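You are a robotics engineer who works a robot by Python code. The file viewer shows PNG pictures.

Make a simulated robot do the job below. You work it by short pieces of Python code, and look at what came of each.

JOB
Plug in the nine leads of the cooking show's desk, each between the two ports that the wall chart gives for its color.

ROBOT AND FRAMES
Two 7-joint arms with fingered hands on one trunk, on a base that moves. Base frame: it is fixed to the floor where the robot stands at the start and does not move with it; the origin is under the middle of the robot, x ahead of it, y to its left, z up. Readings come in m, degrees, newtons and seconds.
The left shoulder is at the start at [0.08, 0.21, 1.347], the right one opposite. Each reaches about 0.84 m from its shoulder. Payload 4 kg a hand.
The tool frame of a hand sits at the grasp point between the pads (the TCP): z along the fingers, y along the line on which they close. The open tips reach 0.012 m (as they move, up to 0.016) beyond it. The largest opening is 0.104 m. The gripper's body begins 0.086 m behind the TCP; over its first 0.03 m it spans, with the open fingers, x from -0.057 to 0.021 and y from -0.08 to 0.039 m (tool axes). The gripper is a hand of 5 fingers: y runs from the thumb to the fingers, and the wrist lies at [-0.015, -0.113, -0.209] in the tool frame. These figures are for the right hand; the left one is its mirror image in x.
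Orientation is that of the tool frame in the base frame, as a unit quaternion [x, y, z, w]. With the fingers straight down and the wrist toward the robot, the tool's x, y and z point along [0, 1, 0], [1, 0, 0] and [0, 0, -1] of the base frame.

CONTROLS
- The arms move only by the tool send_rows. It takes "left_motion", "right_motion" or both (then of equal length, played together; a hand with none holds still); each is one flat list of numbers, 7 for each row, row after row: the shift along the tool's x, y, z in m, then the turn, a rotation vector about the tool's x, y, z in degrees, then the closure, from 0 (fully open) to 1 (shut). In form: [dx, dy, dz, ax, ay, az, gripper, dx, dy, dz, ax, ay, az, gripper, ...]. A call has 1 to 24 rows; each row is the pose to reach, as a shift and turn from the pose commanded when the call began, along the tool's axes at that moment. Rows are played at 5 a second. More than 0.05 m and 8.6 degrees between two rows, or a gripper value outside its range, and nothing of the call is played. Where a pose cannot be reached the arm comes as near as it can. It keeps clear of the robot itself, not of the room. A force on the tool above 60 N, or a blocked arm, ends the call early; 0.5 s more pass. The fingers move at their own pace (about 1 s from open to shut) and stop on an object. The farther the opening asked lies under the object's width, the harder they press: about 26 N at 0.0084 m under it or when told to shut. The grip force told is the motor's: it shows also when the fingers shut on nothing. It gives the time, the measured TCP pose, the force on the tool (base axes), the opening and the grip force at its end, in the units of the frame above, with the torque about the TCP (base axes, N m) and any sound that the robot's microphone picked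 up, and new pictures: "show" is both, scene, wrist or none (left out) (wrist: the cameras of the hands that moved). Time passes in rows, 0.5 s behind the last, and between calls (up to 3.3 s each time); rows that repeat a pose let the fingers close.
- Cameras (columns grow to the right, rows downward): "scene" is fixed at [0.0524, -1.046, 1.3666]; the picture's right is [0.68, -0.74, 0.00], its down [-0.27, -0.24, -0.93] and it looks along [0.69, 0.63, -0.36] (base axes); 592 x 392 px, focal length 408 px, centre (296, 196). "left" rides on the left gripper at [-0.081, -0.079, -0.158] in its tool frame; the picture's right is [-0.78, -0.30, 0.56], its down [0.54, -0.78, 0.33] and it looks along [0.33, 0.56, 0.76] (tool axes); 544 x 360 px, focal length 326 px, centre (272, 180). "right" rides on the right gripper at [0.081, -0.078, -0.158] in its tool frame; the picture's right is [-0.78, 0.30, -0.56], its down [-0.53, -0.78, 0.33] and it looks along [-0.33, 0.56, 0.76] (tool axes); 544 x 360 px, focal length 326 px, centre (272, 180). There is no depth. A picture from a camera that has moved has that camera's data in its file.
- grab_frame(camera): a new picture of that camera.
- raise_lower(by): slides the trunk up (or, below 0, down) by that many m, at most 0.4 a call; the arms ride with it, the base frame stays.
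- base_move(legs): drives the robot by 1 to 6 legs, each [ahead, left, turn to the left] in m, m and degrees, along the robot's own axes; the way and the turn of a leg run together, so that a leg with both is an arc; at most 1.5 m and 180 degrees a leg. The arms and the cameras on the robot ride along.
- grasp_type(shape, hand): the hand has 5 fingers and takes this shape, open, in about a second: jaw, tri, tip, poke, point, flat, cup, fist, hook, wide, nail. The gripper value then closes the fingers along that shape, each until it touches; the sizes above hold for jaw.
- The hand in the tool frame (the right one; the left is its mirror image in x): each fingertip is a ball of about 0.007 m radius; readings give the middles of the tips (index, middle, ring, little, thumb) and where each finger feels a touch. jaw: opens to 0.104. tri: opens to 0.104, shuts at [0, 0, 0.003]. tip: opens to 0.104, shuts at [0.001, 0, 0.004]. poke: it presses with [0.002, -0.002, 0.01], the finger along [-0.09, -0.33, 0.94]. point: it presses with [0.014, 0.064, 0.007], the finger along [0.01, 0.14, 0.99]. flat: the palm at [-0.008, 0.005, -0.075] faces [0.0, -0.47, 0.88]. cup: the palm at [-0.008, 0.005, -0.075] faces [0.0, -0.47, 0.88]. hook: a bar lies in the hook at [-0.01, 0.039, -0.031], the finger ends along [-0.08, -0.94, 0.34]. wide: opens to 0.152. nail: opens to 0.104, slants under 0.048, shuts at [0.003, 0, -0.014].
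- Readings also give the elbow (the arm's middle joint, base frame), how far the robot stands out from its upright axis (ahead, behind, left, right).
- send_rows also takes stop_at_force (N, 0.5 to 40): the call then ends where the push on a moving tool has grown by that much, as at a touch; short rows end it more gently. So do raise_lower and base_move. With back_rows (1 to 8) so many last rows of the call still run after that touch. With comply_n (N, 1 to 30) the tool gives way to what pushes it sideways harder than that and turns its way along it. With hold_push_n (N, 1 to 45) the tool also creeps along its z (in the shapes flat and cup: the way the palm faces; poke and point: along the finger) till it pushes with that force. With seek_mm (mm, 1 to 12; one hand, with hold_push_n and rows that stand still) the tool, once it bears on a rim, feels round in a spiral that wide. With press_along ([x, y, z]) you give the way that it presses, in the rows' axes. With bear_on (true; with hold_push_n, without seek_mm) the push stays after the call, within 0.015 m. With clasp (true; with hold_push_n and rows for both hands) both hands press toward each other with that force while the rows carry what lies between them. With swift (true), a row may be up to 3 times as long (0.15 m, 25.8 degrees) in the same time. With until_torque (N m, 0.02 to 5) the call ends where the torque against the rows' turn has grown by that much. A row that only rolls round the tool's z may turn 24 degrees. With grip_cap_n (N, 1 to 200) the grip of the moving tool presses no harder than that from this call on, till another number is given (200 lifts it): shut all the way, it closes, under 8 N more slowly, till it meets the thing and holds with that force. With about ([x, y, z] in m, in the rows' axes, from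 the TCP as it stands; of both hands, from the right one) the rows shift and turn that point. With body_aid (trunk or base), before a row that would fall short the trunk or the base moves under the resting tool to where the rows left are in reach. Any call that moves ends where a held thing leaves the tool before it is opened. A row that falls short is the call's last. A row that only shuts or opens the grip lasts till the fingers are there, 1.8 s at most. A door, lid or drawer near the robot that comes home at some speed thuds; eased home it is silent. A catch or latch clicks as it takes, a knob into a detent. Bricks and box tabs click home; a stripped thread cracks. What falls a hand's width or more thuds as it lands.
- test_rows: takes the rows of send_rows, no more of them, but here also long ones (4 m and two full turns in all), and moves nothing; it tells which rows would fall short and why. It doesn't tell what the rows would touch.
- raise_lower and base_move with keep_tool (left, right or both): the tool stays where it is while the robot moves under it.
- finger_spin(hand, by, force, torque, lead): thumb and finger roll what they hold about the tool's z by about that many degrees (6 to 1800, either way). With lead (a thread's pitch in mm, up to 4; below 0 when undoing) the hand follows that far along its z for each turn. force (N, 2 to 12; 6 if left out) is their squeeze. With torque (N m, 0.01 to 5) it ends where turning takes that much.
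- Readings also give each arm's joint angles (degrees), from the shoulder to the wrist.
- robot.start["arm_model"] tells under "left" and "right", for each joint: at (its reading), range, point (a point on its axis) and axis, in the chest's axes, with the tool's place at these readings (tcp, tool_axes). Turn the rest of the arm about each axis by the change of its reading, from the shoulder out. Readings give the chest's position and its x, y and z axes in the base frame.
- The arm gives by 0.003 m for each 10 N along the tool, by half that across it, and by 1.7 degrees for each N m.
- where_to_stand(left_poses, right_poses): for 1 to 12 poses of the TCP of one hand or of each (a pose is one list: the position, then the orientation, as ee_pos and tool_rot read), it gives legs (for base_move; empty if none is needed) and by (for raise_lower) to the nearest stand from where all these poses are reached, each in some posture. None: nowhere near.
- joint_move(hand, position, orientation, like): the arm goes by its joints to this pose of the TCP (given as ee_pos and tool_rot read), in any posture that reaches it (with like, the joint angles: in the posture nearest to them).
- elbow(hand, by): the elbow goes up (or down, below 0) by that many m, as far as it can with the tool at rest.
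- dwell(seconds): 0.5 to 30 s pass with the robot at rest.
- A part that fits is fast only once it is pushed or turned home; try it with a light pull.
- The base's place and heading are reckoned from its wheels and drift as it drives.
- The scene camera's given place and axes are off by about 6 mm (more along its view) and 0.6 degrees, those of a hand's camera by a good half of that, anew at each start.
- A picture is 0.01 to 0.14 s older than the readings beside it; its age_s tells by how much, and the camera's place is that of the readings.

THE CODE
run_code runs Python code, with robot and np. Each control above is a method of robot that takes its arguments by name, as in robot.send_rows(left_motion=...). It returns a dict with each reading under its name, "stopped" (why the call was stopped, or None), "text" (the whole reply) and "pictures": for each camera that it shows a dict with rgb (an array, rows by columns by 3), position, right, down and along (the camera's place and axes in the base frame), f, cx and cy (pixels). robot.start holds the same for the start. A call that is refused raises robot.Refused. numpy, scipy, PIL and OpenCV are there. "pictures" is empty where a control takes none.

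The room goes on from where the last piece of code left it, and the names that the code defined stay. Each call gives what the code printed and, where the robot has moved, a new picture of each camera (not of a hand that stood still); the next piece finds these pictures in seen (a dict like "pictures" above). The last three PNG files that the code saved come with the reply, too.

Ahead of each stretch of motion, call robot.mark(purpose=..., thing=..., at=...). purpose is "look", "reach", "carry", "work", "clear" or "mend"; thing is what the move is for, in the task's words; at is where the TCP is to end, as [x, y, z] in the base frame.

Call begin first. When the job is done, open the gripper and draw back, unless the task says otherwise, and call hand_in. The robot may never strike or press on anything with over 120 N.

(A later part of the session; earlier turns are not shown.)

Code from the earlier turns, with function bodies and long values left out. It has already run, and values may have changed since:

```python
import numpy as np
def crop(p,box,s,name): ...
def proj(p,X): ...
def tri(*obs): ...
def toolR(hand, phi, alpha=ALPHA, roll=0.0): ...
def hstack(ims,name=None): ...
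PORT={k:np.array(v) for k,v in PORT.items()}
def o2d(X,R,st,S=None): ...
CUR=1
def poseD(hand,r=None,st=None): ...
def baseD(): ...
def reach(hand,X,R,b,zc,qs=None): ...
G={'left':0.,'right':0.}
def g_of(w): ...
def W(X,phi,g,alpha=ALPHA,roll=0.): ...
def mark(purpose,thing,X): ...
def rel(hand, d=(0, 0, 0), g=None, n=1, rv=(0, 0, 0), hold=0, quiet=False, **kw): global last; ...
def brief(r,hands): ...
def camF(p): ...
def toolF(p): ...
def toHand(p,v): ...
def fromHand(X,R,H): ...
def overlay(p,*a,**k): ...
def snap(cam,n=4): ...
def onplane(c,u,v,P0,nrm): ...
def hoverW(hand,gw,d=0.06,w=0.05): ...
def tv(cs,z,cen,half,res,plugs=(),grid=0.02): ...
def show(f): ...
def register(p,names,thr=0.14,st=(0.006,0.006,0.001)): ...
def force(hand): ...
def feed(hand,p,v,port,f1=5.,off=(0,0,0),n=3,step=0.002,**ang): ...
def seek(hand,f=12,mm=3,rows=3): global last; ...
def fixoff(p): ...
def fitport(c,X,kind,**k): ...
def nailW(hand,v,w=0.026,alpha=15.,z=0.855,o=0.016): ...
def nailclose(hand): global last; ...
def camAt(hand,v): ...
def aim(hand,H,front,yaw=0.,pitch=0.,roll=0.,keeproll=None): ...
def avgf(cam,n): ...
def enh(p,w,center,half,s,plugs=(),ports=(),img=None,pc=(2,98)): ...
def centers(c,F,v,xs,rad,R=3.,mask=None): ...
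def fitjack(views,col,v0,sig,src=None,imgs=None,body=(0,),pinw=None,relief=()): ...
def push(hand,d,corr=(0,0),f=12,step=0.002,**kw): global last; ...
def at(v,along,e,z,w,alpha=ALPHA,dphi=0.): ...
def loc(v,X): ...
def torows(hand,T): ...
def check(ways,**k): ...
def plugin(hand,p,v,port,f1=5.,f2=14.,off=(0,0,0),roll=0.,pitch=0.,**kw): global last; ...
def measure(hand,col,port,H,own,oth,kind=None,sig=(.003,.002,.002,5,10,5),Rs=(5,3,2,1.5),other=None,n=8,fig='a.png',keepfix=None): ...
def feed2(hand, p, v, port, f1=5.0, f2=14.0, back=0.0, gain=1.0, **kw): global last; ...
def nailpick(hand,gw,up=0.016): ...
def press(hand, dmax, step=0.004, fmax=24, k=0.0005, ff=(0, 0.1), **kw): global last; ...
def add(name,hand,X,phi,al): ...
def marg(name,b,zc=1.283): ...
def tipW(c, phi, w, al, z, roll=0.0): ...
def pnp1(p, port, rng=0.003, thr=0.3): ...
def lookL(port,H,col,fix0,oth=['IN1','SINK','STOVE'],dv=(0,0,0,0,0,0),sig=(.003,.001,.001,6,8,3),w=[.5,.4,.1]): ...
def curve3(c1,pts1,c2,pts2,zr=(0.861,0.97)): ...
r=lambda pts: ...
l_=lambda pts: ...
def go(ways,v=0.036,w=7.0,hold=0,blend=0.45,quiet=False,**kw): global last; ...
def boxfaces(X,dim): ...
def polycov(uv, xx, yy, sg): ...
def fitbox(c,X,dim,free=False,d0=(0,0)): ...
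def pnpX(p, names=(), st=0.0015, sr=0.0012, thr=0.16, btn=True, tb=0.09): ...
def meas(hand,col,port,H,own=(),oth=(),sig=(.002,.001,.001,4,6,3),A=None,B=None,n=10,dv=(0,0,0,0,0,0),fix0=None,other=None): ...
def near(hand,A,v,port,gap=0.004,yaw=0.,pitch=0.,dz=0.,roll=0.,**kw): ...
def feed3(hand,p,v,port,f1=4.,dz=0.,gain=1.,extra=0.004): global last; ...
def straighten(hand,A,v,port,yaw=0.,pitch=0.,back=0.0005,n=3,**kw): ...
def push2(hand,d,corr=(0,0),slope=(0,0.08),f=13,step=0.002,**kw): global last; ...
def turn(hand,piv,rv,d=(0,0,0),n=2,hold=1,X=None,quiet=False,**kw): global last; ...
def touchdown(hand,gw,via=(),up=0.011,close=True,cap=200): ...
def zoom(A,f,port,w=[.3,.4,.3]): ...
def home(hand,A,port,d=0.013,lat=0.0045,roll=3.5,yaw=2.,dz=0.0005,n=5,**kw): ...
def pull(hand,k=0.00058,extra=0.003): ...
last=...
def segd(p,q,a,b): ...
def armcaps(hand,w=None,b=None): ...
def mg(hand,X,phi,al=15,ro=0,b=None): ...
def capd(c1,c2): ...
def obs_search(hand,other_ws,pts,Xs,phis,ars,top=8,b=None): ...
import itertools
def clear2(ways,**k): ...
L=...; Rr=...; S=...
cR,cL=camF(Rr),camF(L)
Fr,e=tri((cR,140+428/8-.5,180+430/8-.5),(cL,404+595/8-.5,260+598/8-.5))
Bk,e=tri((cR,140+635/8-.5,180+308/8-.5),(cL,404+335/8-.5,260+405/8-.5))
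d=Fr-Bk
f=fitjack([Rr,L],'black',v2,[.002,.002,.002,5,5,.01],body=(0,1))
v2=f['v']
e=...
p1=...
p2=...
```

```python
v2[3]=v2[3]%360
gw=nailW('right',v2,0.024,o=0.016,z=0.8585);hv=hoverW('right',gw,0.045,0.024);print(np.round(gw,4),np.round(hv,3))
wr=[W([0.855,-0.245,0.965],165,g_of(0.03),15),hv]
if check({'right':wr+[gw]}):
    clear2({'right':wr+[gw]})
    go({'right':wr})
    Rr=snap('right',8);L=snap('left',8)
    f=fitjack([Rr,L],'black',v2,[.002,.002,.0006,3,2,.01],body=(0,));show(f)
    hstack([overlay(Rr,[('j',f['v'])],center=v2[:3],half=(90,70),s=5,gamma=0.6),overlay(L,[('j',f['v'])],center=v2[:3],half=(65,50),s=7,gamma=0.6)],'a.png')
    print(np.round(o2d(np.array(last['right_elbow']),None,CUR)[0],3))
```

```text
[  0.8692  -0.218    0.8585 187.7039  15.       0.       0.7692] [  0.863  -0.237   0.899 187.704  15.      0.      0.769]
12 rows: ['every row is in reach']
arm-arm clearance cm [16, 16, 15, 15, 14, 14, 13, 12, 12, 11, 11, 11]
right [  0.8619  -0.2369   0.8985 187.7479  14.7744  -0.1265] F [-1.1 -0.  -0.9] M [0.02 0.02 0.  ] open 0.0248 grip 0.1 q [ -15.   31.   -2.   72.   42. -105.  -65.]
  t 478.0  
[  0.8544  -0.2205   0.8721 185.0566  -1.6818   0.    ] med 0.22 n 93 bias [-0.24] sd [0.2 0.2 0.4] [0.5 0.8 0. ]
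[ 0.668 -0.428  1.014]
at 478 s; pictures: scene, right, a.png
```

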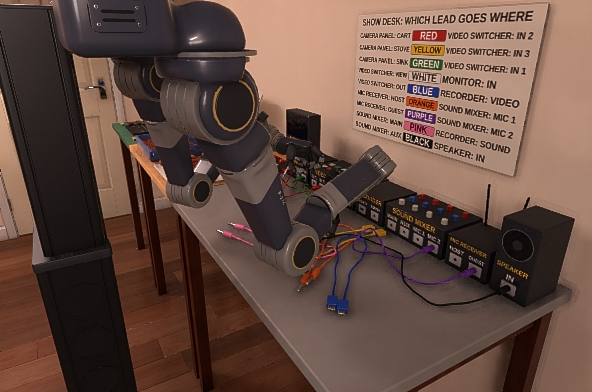

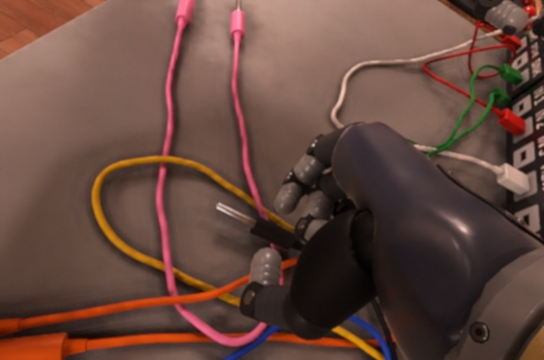

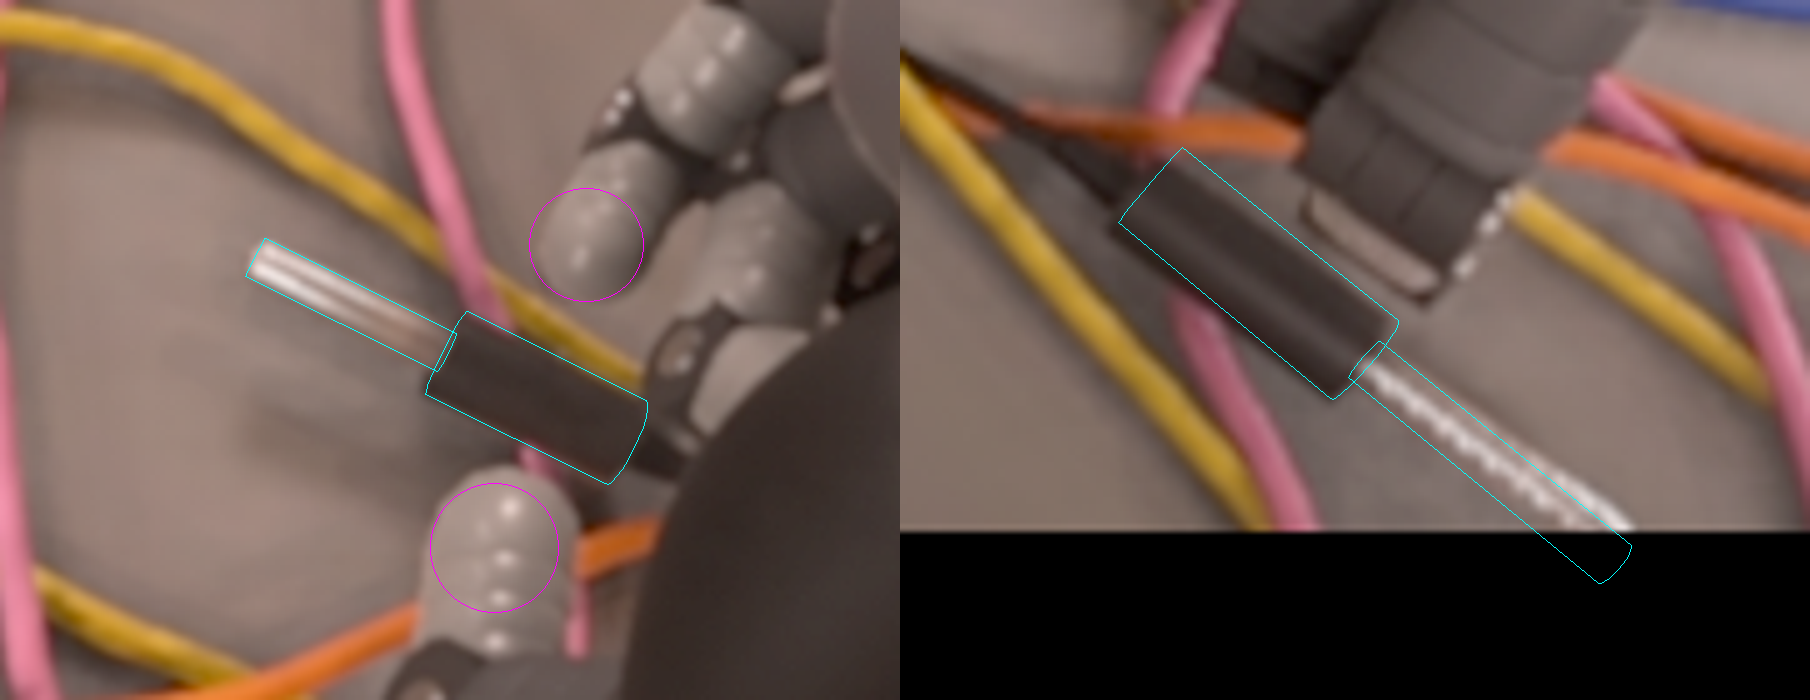

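```python
v2=np.array([0.8546,-0.2205,0.8726,186.2,-0.4,0])
gw=nailW('right',v2,0.024,o=0.0165,z=0.8583)
go({'right':[gw+[0,0,0.017,0,0,0,0]]},v=0.02,quiet=True)
go({'right':[gw]},v=0.005,stop_at_force=2.5)
Rr=snap('right',8);L=snap('left',8)
hstack([overlay(Rr,[('j',v2)],center=v2[:3],half=(90,70),s=5,gamma=0.6),overlay(L,[('j',v2)],center=v2[:3],half=(65,50),s=7,gamma=0.6)],'a.png')
```

```text
right [  0.8707  -0.2191   0.8593 185.8207  14.995    0.2619] F [0.6 0.2 0.4] M [-0.03  0.   -0.02] open 0.0245 grip 0.1 q [-17.  31.  -3.  64.  41. -97. -67.]
  t 480.6
at 481 s; pictures: scene, right, a.png
```

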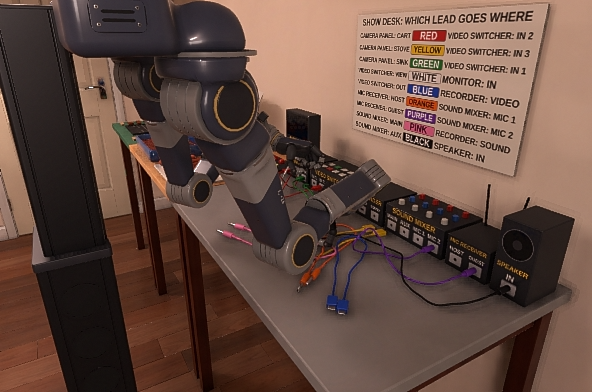

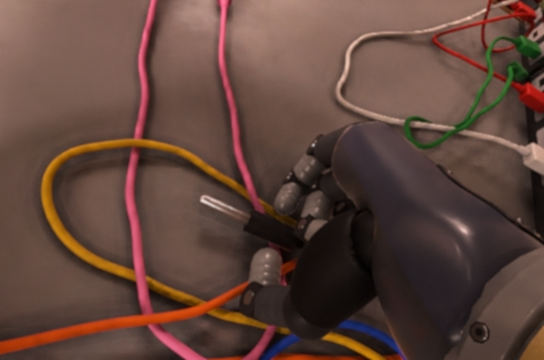

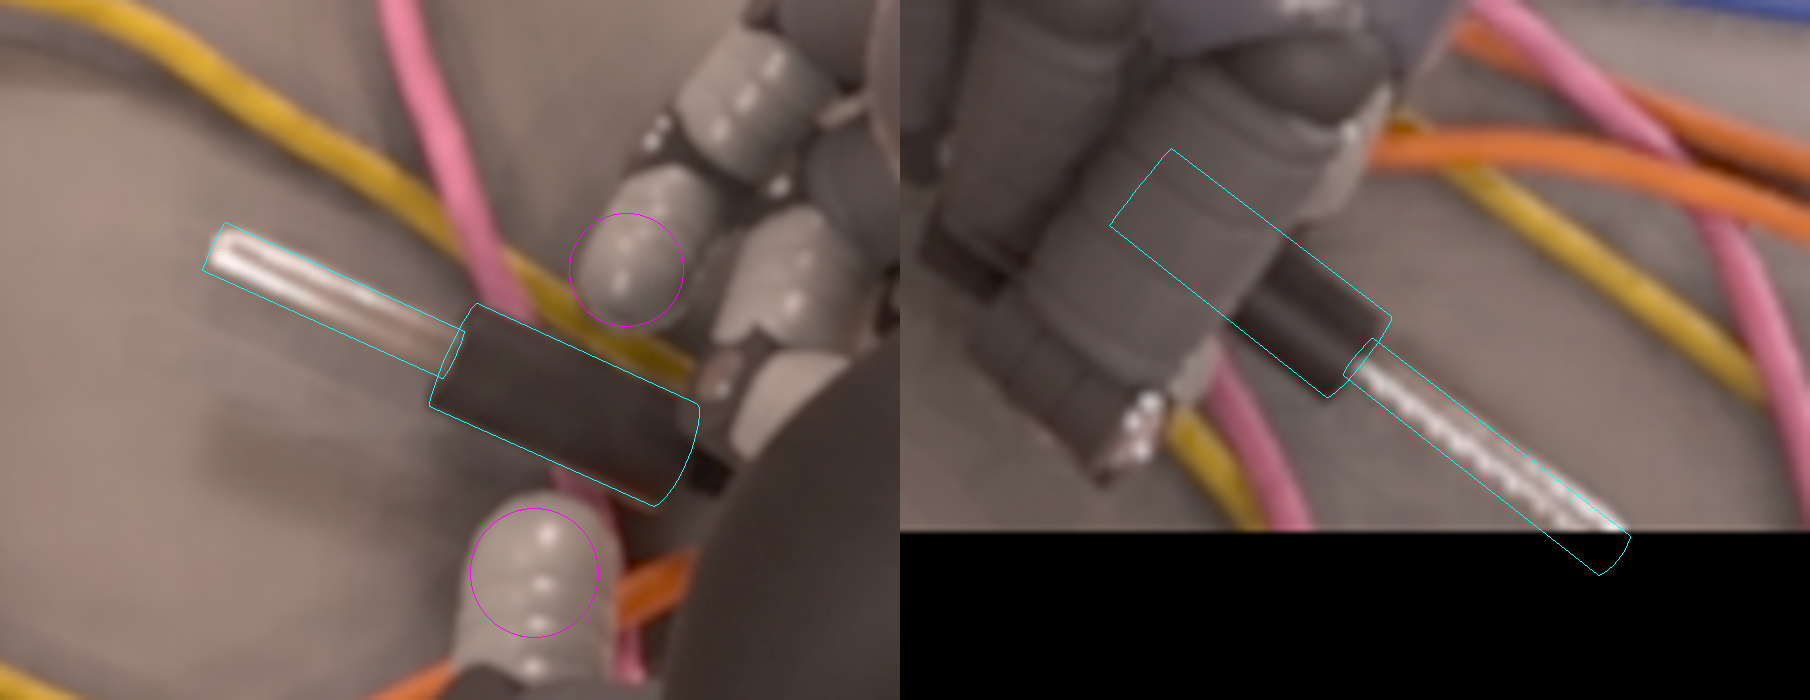

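```python
rel('right',(0,0,-0.001),g=1.0,hold=3,grip_cap_n=6);print(last['right_fingertips'][0],last['right_fingertips'][4])
if 0.005<last['right_opening']<0.012:
    mark('carry','second black lead plug to SOUND MIXER AUX',[1.025,-0.314,0.87])
    rel('right',(0,0,0.024),n=3,hold=1,grip_cap_n=14)
Rr=snap('right',8);L=snap('left',8)
v0=v2+[0,0,0.023,0,0,0];f=fitjack([Rr,L],'black',v0,[.002,.002,.002,5,5,.01],body=(0,));show(f);HR=toHand(Rr,f['v']);print(HR[0])
hstack([overlay(Rr,[('j',f['v'])],center=v0[:3],half=(90,70),s=5,gamma=0.6),overlay(L,[('j',f['v'])],center=v0[:3],half=(65,50),s=7,gamma=0.6)],'a.png')
```

```text
right [  0.8713  -0.2192   0.8589 185.8207  14.995    0.2619] F [ 0.1 -0.7  0.5] M [-0.02 -0.04  0.  ] open 0.0085 grip 6.0 q [-17.  31.  -3.  64.  41. -97. -67.]
  t 481.9  {'left_mean force': [0.2, 0.0, 0.11], 'right_mean force': [-0.11, -0.08, 0.3], 'right_touch': [[0.0013, 0.0048, -0.0119], None, None, None, [0.003, -0.0086, -0.0125]]}
[0.003, 0.0103, -0.0139] [0.0025, -0.014, -0.015]
right [  0.87    -0.2186   0.8822 185.8207  14.995    0.2619] F [-0.2  0.6 -0.9] M [-0.01 -0.    0.  ] open 0.0063 grip 13.7 q [ -17.   32.   -3.   67.   41. -100.  -65.]
  t 483.0  {'right_touch': [[0.0058, 0.0045, -0.0103], None, None, None, [0.0044, -0.0087, -0.0104]]}
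[  0.8551  -0.2223   0.8938 192.1734  -4.3964   0.    ] med 0.4 n 26 bias [-0.33] sd [0.2 0.5 0.7] [1.  1.3 0. ]
[ 0.0172 -0.0014 -0.0083]
at 483 s; pictures: scene, right, a.png
```

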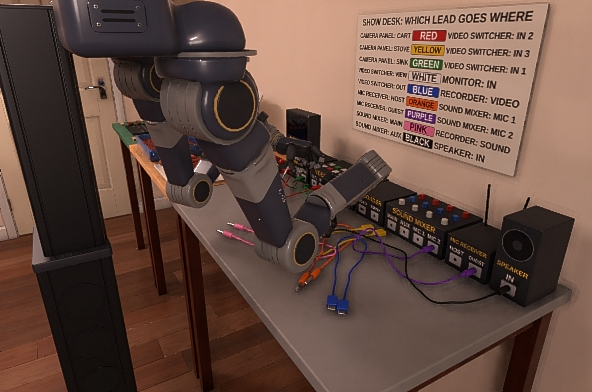

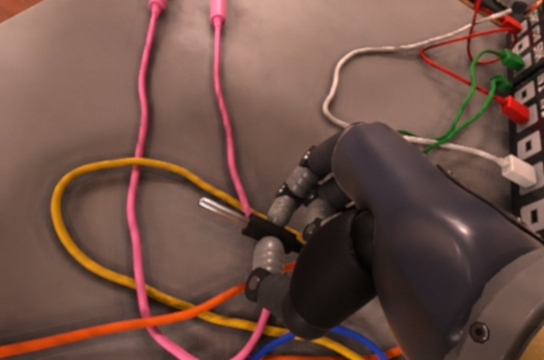

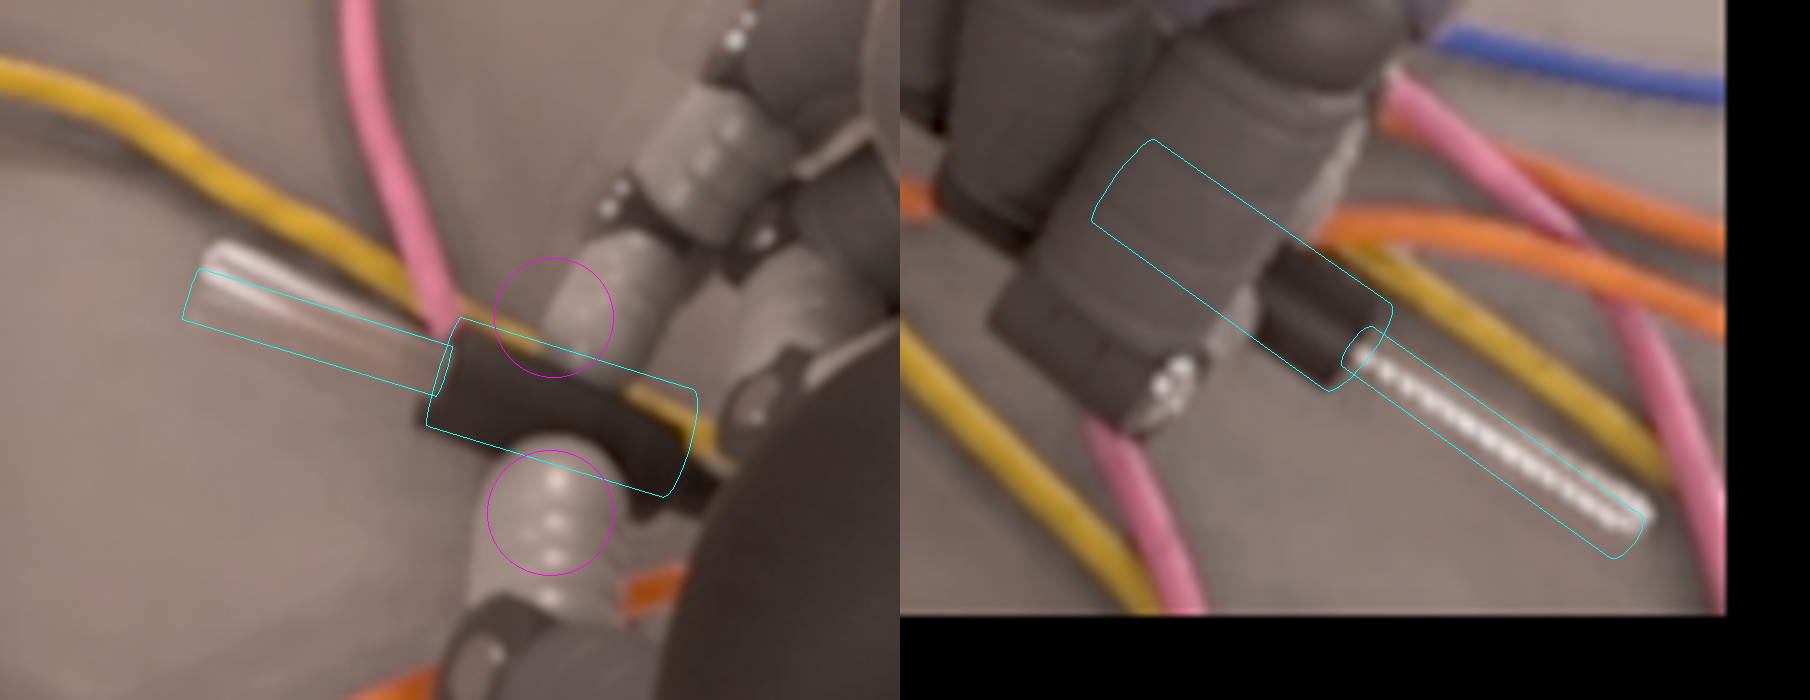

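```python
print(last['right_fingertips'][0],last['right_fingertips'][4],last['right_grip_force'])
cR,cL=camF(Rr),camF(L);uR=proj(cR,v0[:3]);uL=proj(cL,v0[:3]);oR=(int(uR[0]-90),int(uR[1]-70));oL=(int(uL[0]-65),int(uL[1]-50))
Fr,e=tri((cR,oR[0]+437/5-.5,oR[1]+372/5-.5),(cL,oL[0]+(1358-900)/7-.5,oL[1]+352/7-.5));print(Fr,e)
Tp,e=tri((cR,oR[0]+208/5-.5,oR[1]+262/5-.5),(cL,oL[0]+(1645-900)/7-.5,oL[1]+522/7-.5));print(Tp,e)
d=Tp-Fr;v3=np.array([*Fr,np.degrees(np.arctan2(d[1],d[0]))%360,np.degrees(np.arcsin(d[2]/np.linalg.norm(d))),0]);print(v3,np.linalg.norm(d))
f=fitjack([Rr,L],'black',v3,[.0007,.0007,.0007,2,2,.01],body=(0,));show(f);HR=toHand(Rr,f['v']);print(HR[0],HR[0]-0.017*HR[1][:,0])
hstack([overlay(Rr,[('j',f['v'])],center=v0[:3],half=(90,70),s=5,gamma=0.6),overlay(L,[('j',f['v'])],center=v0[:3],half=(65,50),s=7,gamma=0.6)],'a.png')
```

```text
[0.0091, 0.0091, -0.0142] [0.0015, -0.0126, -0.0145] 13.7
[ 0.8546 -0.2224  0.8931] [[0.8, 0.5], [0.6, 0.6]]
[ 0.8261 -0.2268  0.8973] [[0.7, 0.5], [0.7, 0.5]]
[  0.8546  -0.2224   0.8931 188.7252   8.1631   0.    ] 0.029155827419397613
[  0.8549  -0.2226   0.8924 191.1901   5.9173  -0.    ] med 0.19 n 62 bias [-0.23] sd [0.2 0.3 0.5] [0.6 1.2 0. ]
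[ 0.0171 -0.0017 -0.0069] [ 0.0004 -0.0001 -0.0096]
at 483 s; pictures: a.png
```

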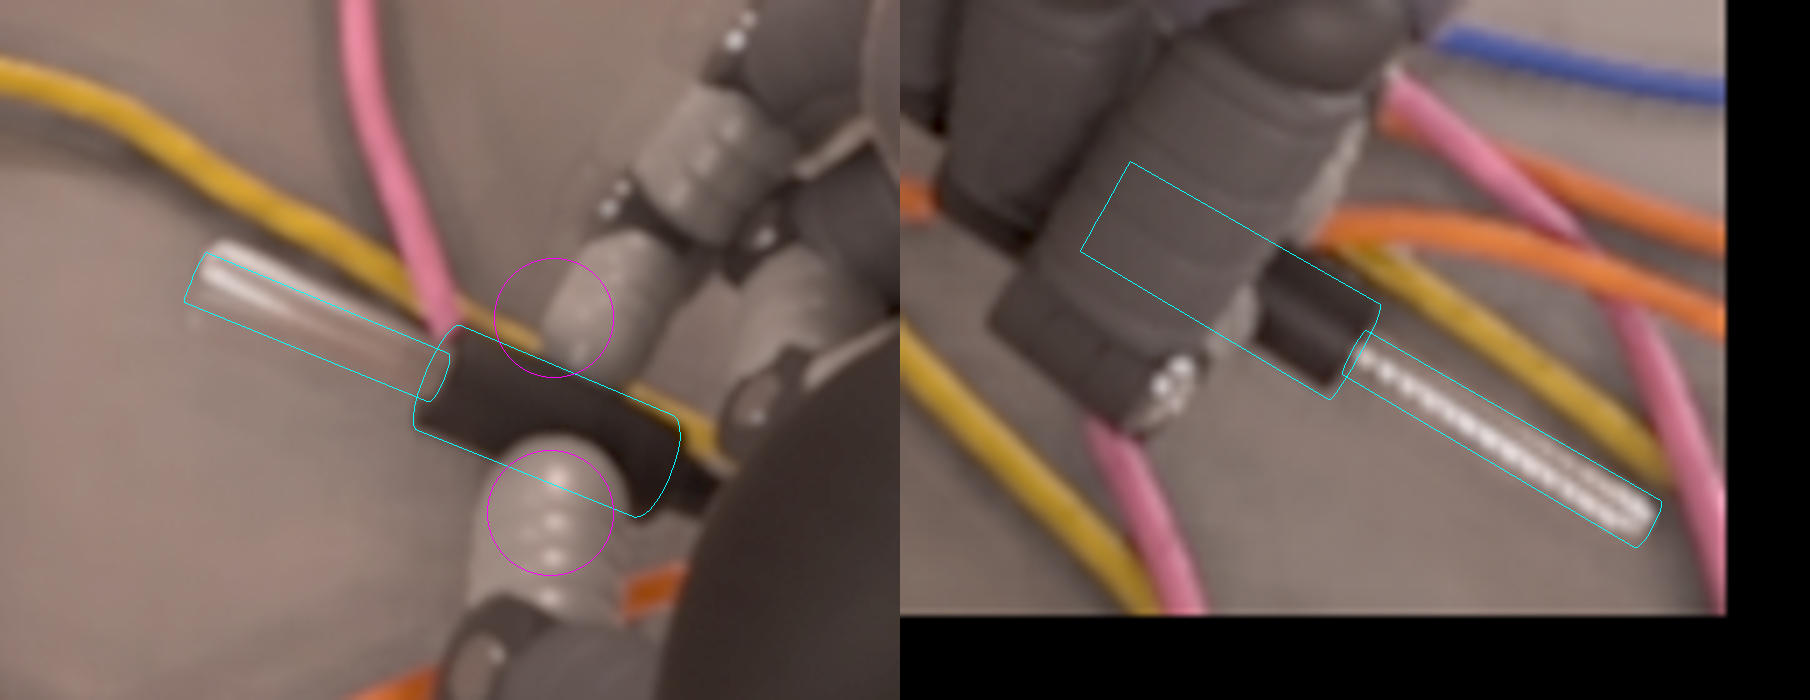

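```python
pre=aim('right',HR,PORT['AUX']-[0.046,0,0],keeproll=12);print(np.round(pre,3))
obs_search('left',[pre,pre+[0.046,0,0,0,0,0,0],W([0.95,-0.30,0.98],5,1,15)],[PORT['AUX'],PORT['AUX']-[0.03,0,0]],list(itertools.product((0.93,0.97,1.0),(0.02,-0.03,-0.08),(0.96,0.995))),(-125,-110,-95),((35,0),(35,20),(45,12),(55,10)),top=10)
wr=[W([0.86,-0.225,0.96],178,1,15),W([0.79,-0.28,1.07],115,1,15),W([0.84,-0.31,1.05],50,1,15,4),W([0.96,-0.305,0.99],5,1,13,8),pre+[-0.004,0,0.03,0,0,0,0],pre]
check({'right':wr});clear2({'right':wr})
```

```text
[ 1.023 -0.312  0.875 -5.495  7.848 12.     1.   ]
(0.397, (1.0, -0.08, 0.96), -95, 35, 0, 31, 0.003, 0.085, [448.0, 128.0], [0.4, -0.66, -0.64])
(0.404, (1.0, -0.08, 0.96), -95, 35, 20, 47, 0.001, 0.08, [453.0, 169.0], [0.53, -0.66, -0.54])
(0.405, (1.0, -0.08, 0.96), -110, 35, 0, 25, 0.006, 0.102, [392.0, 102.0], [0.36, -0.69, -0.62])
(0.409, (0.97, -0.08, 0.96), -95, 35, 0, 29, 0.0, 0.085, [430.0, 110.0], [0.46, -0.64, -0.62])
(0.41, (1.0, -0.08, 0.96), -125, 35, 0, 21, 0.008, 0.105, [338.0, 87.0], [0.32, -0.72, -0.62])
(0.417, (0.97, -0.08, 0.96), -110, 35, 0, 22, 0.003, 0.103, [373.0, 88.0], [0.43, -0.67, -0.61])
(0.417, (1.0, -0.08, 0.96), -95, 45, 12, 38, 0.005, 0.085, [421.0, 178.0], [0.45, -0.71, -0.54])
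(0.42, (1.0, -0.08, 0.96), -110, 35, 20, 33, 0.005, 0.093, [395.0, 153.0], [0.48, -0.71, -0.52])
(0.42, (1.0, -0.08, 0.995), -95, 35, 0, 27, 0.002, 0.088, [435.0, 150.0], [0.37, -0.63, -0.69])
(0.421, (0.97, -0.08, 0.96), -125, 35, 0, 19, 0.006, 0.104, [316.0, 77.0], [0.39, -0.7, -0.6])
32 rows: ['every row is in reach']
arm-arm clearance cm [10, 10, 11, 12, 13, 14, 15, 17, 18, 19, 19, 20, 21, 21, 21, 21, 21, 21, 20, 19, 18, 17, 16, 14, 13, 11, 11, 11, 14, 13, 12, 11]
at 483 s; pictures: scene
```

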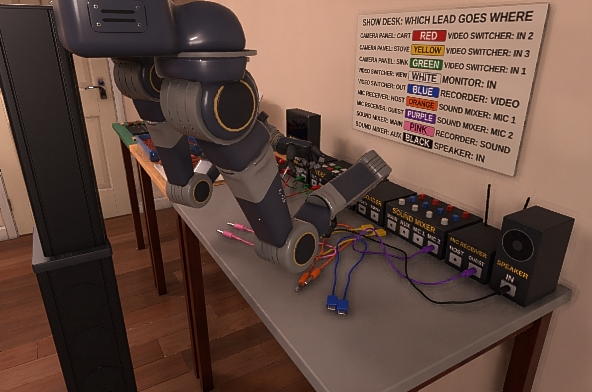

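```python
wl=[W([0.99,-0.07,0.975],-105,G['left'],38,8)]
go({'right':wr[:4],'left':wl},v=0.034)
Rr=snap('right',8);L=snap('left',8);S=snap('scene',6)
pnpX(Rr,['MAIN','AUX','MIC1','HOST'],thr=0.2,btn=False);fixR=Rr['fix']
v0=fromHand(*toolF(Rr),HR)
hstack([overlay(Rr,[('j',v0)],center=v0[:3],half=(90,70),s=5,gamma=0.6),overlay(L,[('j',v0)],center=v0[:3],half=(65,50),s=7,gamma=0.6)],'a.png')
crop(np.clip(255*(S['rgb']/255.)**0.7,0,255).astype(np.uint8),(300,180,540,340),6,'b.png')
```

```text
right [ 0.9597 -0.3029  0.9915  4.9392 13.2836  7.7379] F [-0.5  0.9  0.8] M [-0.03 -0.02  0.01] open 0.0052 grip 13.5 q [ -59.   46.   40.   81.  -63. -106.   93.]
left [   0.9873   -0.0691    0.9747 -105.4435   37.9895    7.9737] F [-0.1  0.9 -0.1] M [ 0.01 -0.01  0.02] open 0.0278 grip 0.1 q [ 23.  24.  -2.  84.  54. -86. -19.]
  t 490.9  {'right_touch': [[0.007, 0.005, -0.0114], None, None, None, [0.0058, -0.0086, -0.0112]]}
pnpX right ['MAIN', 'AUX', 'MIC1', 'HOST'] fix [-0.2 -1.  -1.3] [-0.01  0.01  0.06] res [0.1  0.07 0.21 0.21]
at 491 s; pictures: scene, right, left, a.png, b.png
```

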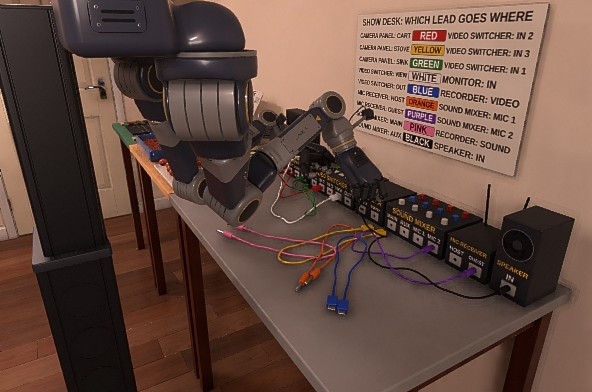

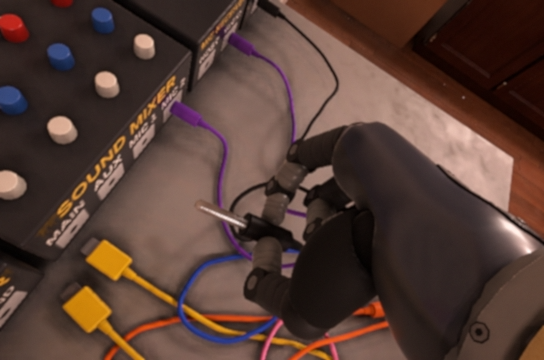

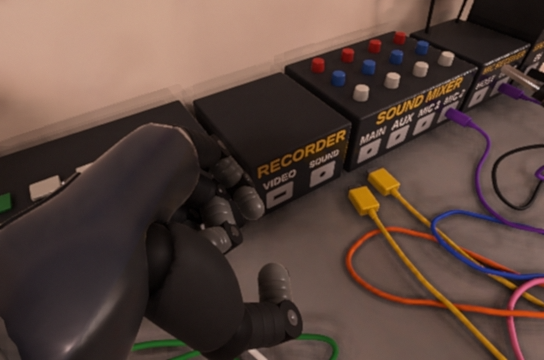

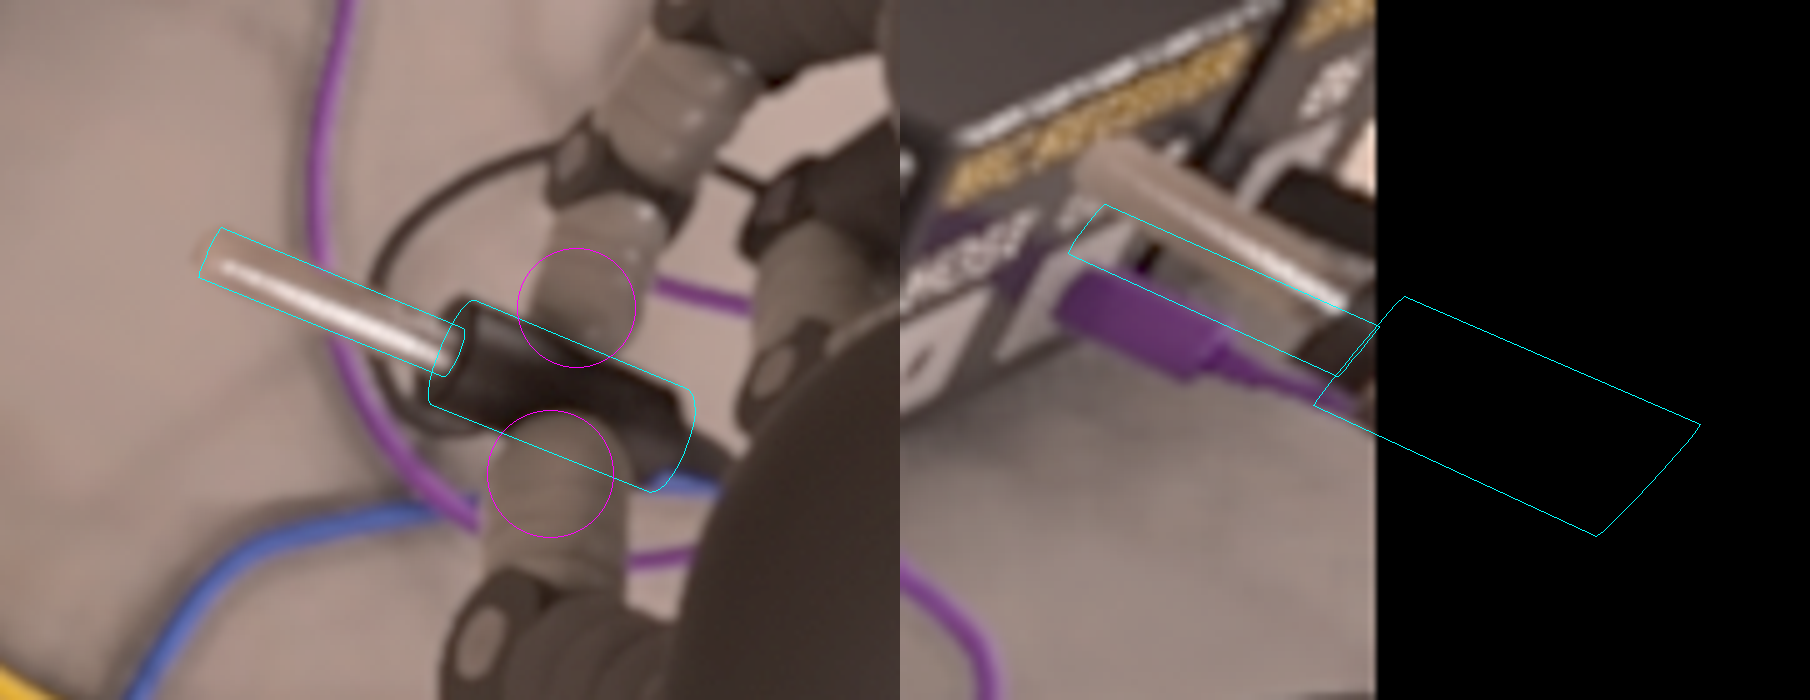

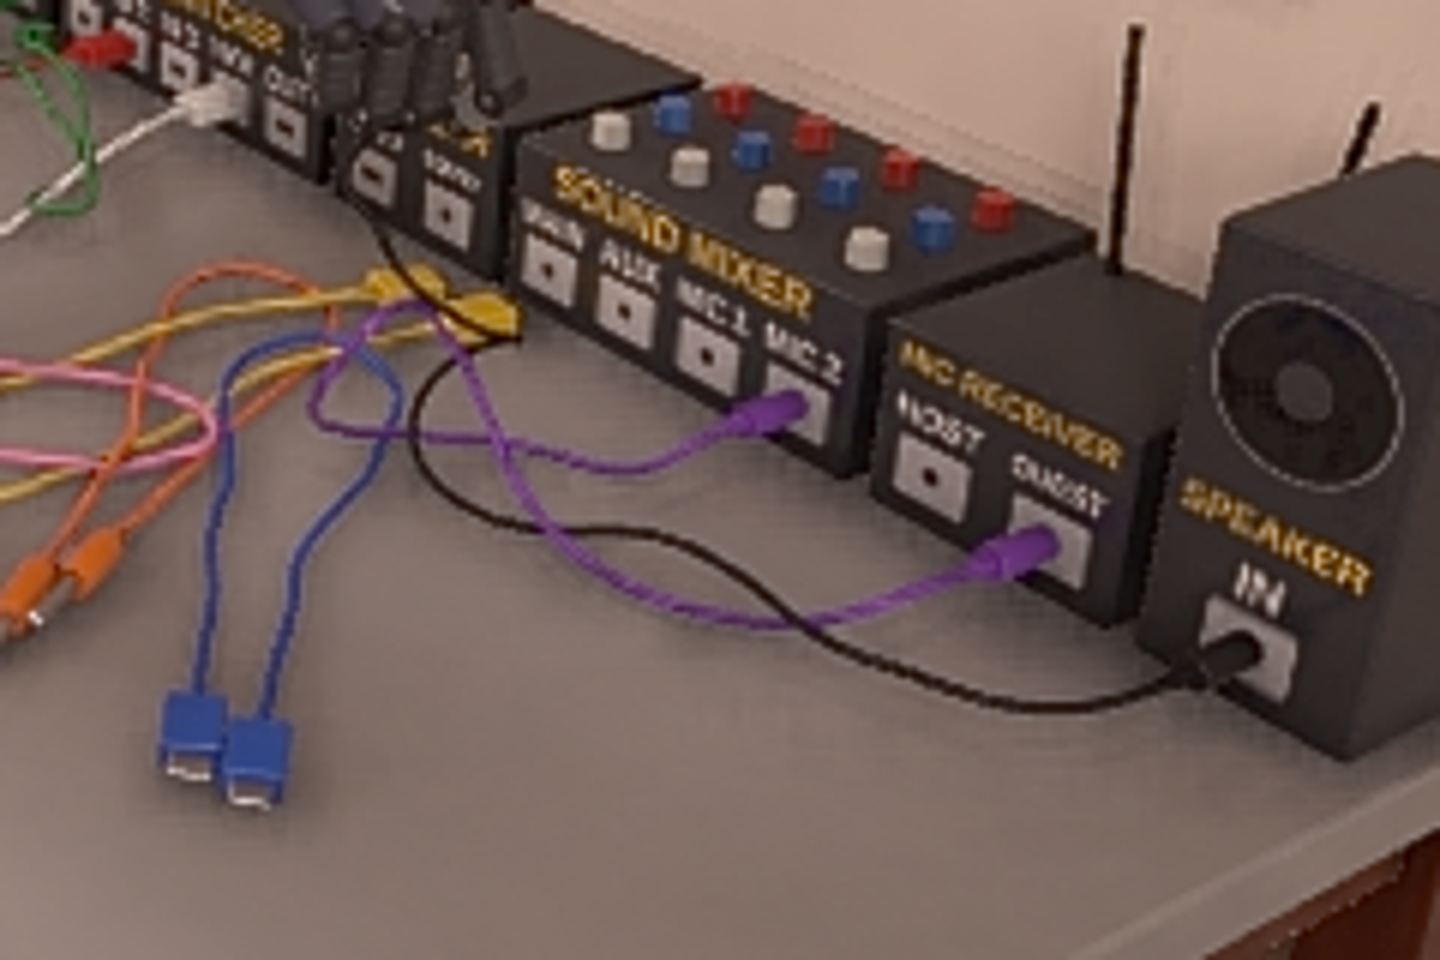

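```python
gs=W([1.020,-0.333,0.868],-4,1,15,0)
wr=[W([1.005,-0.325,0.93],0,1,15,4),gs]
mark('carry','second black lead plug, reseated on the desk before AUX',gs)
if check({'right':wr}):
    go({'right':wr},v=0.022,quiet=True)
    go({'right':[gs+[0,0,-0.014,0,0,0,0]]},v=0.004,stop_at_force=2.5)
    Rr=snap('right',8);L=snap('left',8);v0=fromHand(*toolF(Rr),HR)
    hstack([overlay(Rr,[('j',v0)],center=v0[:3],half=(90,70),s=5,gamma=0.6),overlay(L,[('j',v0)],center=v0[:3],half=(65,50),s=7,gamma=0.6)],'a.png')
```

```text
6 rows: ['every row is in reach']
right [ 1.0191 -0.3336  0.8552 -3.9917 14.9245  0.2581] F [-0.6  0.1  2. ] M [0.01 0.03 0.01] open 0.0055 grip 14.1 q [-46.  46.  40.  46. -66. -89. 120.]
  t 495.3 stopped in row 6 (right hand): the force on the tool changed by as much as was asked; the commanded pose now lies on the row's line, as far along as the tool got {'right_touch': [[0.0077, 0.0056, -0.0095], None, None, None, [0.0064, -0.0095, -0.0108]]}
at 495 s; pictures: scene, right, a.png
```

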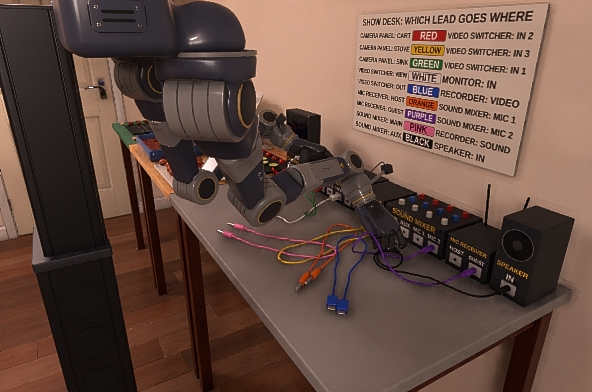

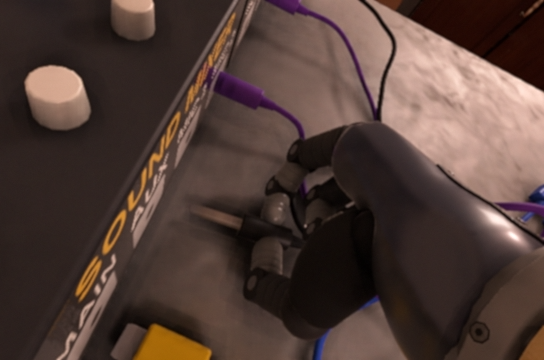

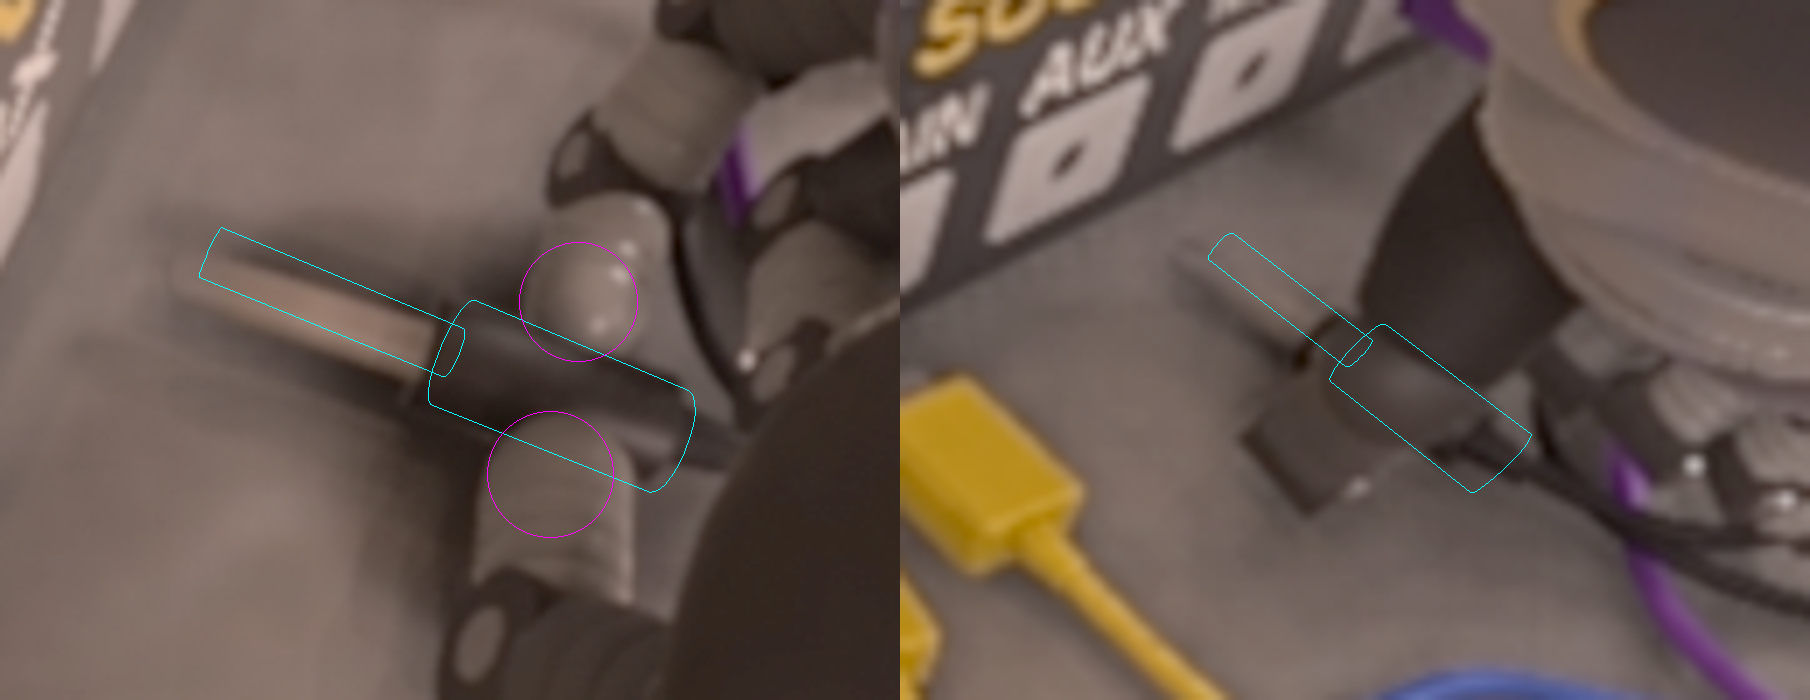

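```python
X,R=poseD('right')
last=robot.send_rows(right_motion=[0,0,0,0,0,0,1.]*5,hold_push_n=6,grip_cap_n=2,press_along=[float(a) for a in R.T@[0,0,-1]]);brief(last,['right']);print(last['right_fingertips'][0],last['right_fingertips'][4])
Rr=snap('right',8);L=snap('left',8)
v0=np.array([1.0375,-0.3325,0.8672,2,0,0]);f=fitjack([Rr],'black',v0,[.003,.003,.0005,6,2,.01]);show(f);H=toHand(Rr,f['v']);print(H[0],H[0]-0.017*H[1][:,0])
hstack([overlay(Rr,[('j',f['v'])],center=v0[:3],half=(90,70),s=5,gamma=0.6),overlay(L,[('j',f['v'])],center=v0[:3],half=(65,50),s=7,gamma=0.6)],'a.png')
```

```text
right [ 1.0206 -0.3315  0.8551 -3.956  14.9214 -0.336 ] F [ 1.4 -0.4  4.3] M [0.01 0.02 0.  ] open 0.0067 grip 2.2 q [-46.  46.  39.  45. -67. -89. 120.]
  t 496.8  {'left_mean force': [-0.12, -0.12, 0.08], 'right_mean force': [1.03, -0.69, 5.28], 'right_touch': [[0.0027, 0.0051, -0.0115], None, None, None, [0.0025, -0.0069, -0.0131]]}
[0.0031, 0.0103, -0.0123] [0.0036, -0.0139, -0.0148]
[ 1.0357 -0.3321  0.8671 -5.077  -0.3678 -0.    ] med 0.26 n 60 bias [-0.19] sd [0.2 0.3 0.5] [0.9 1.8 0. ]
[ 0.0177 -0.0005 -0.0067] [ 0.0013 -0.0008 -0.0112]
at 497 s; pictures: scene, a.png
```

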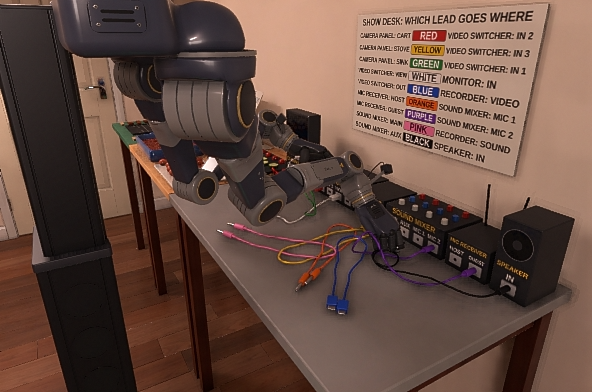

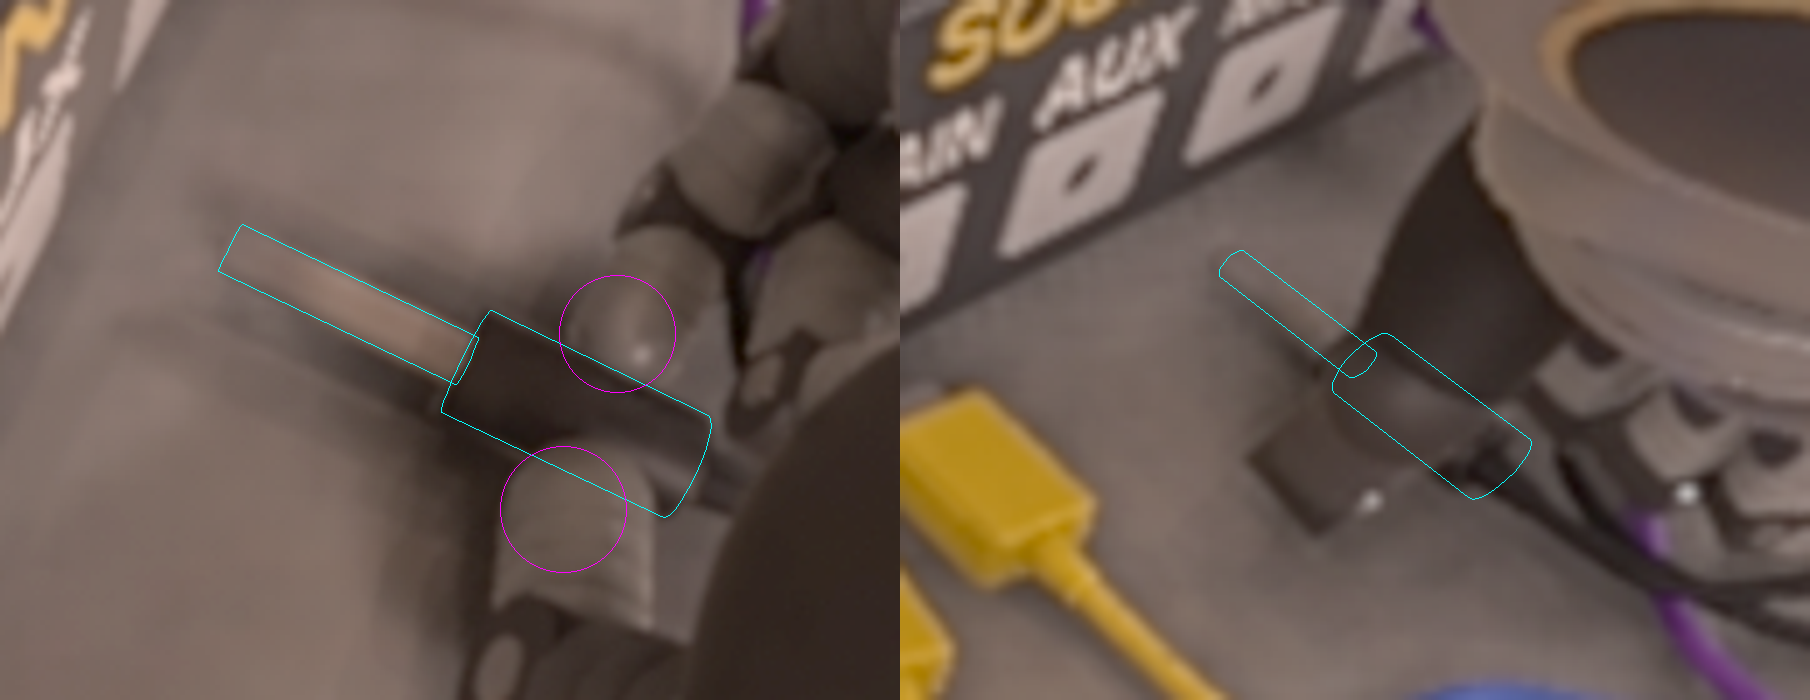

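```python
X,R=poseD('right');g=g_of(0.017)
last=robot.send_rows(right_motion=[0,0,0,0,0,0,g]*4,hold_push_n=3,grip_cap_n=6,press_along=[float(a) for a in R.T@[0,0,-1]]);G['right']=g;brief(last,['right']);print(last['right_fingertips'][0],last['right_fingertips'][4])
Rr=snap('right',8)
f=fitjack([Rr],'black',f['v'],[.003,.003,.0005,6,2,.01]);show(f);H=toHand(Rr,f['v']);print(H[0],H[0]-0.017*H[1][:,0])
overlay(Rr,[('j',f['v'])],center=v0[:3],half=(90,70),s=5,gamma=0.6).save('a.png')
```

```text
right [ 1.021  -0.3325  0.8526 -4.0701 14.8073 -0.3426] F [-1.2  0.2  4.1] M [ 0.02 -0.    0.02] open 0.0178 grip 0.1 q [-46.  46.  39.  45. -67. -88. 121.]
  t 498.3  {'left_mean force': [-0.09, 0.47, 0.28], 'right_mean force': [0.01, -0.29, 1.52], 'right_touch': [[-0.0021, 0.0181, -0.0079], None, None, None, [-0.0022, -0.0193, -0.0082]]}
[0.0033, 0.0161, -0.0131] [0.002, -0.0156, -0.0146]
[ 1.0351 -0.331   0.8668 -0.4985 -1.2544 -0.    ] med 0.21 n 84 bias [-0.44] sd [0.2 0.2 0.5] [0.9 1.8 0. ]
[ 0.0168 -0.0026 -0.0102] [ 0.0005 -0.0016 -0.0149]
at 498 s; pictures: scene, right, a.png
```

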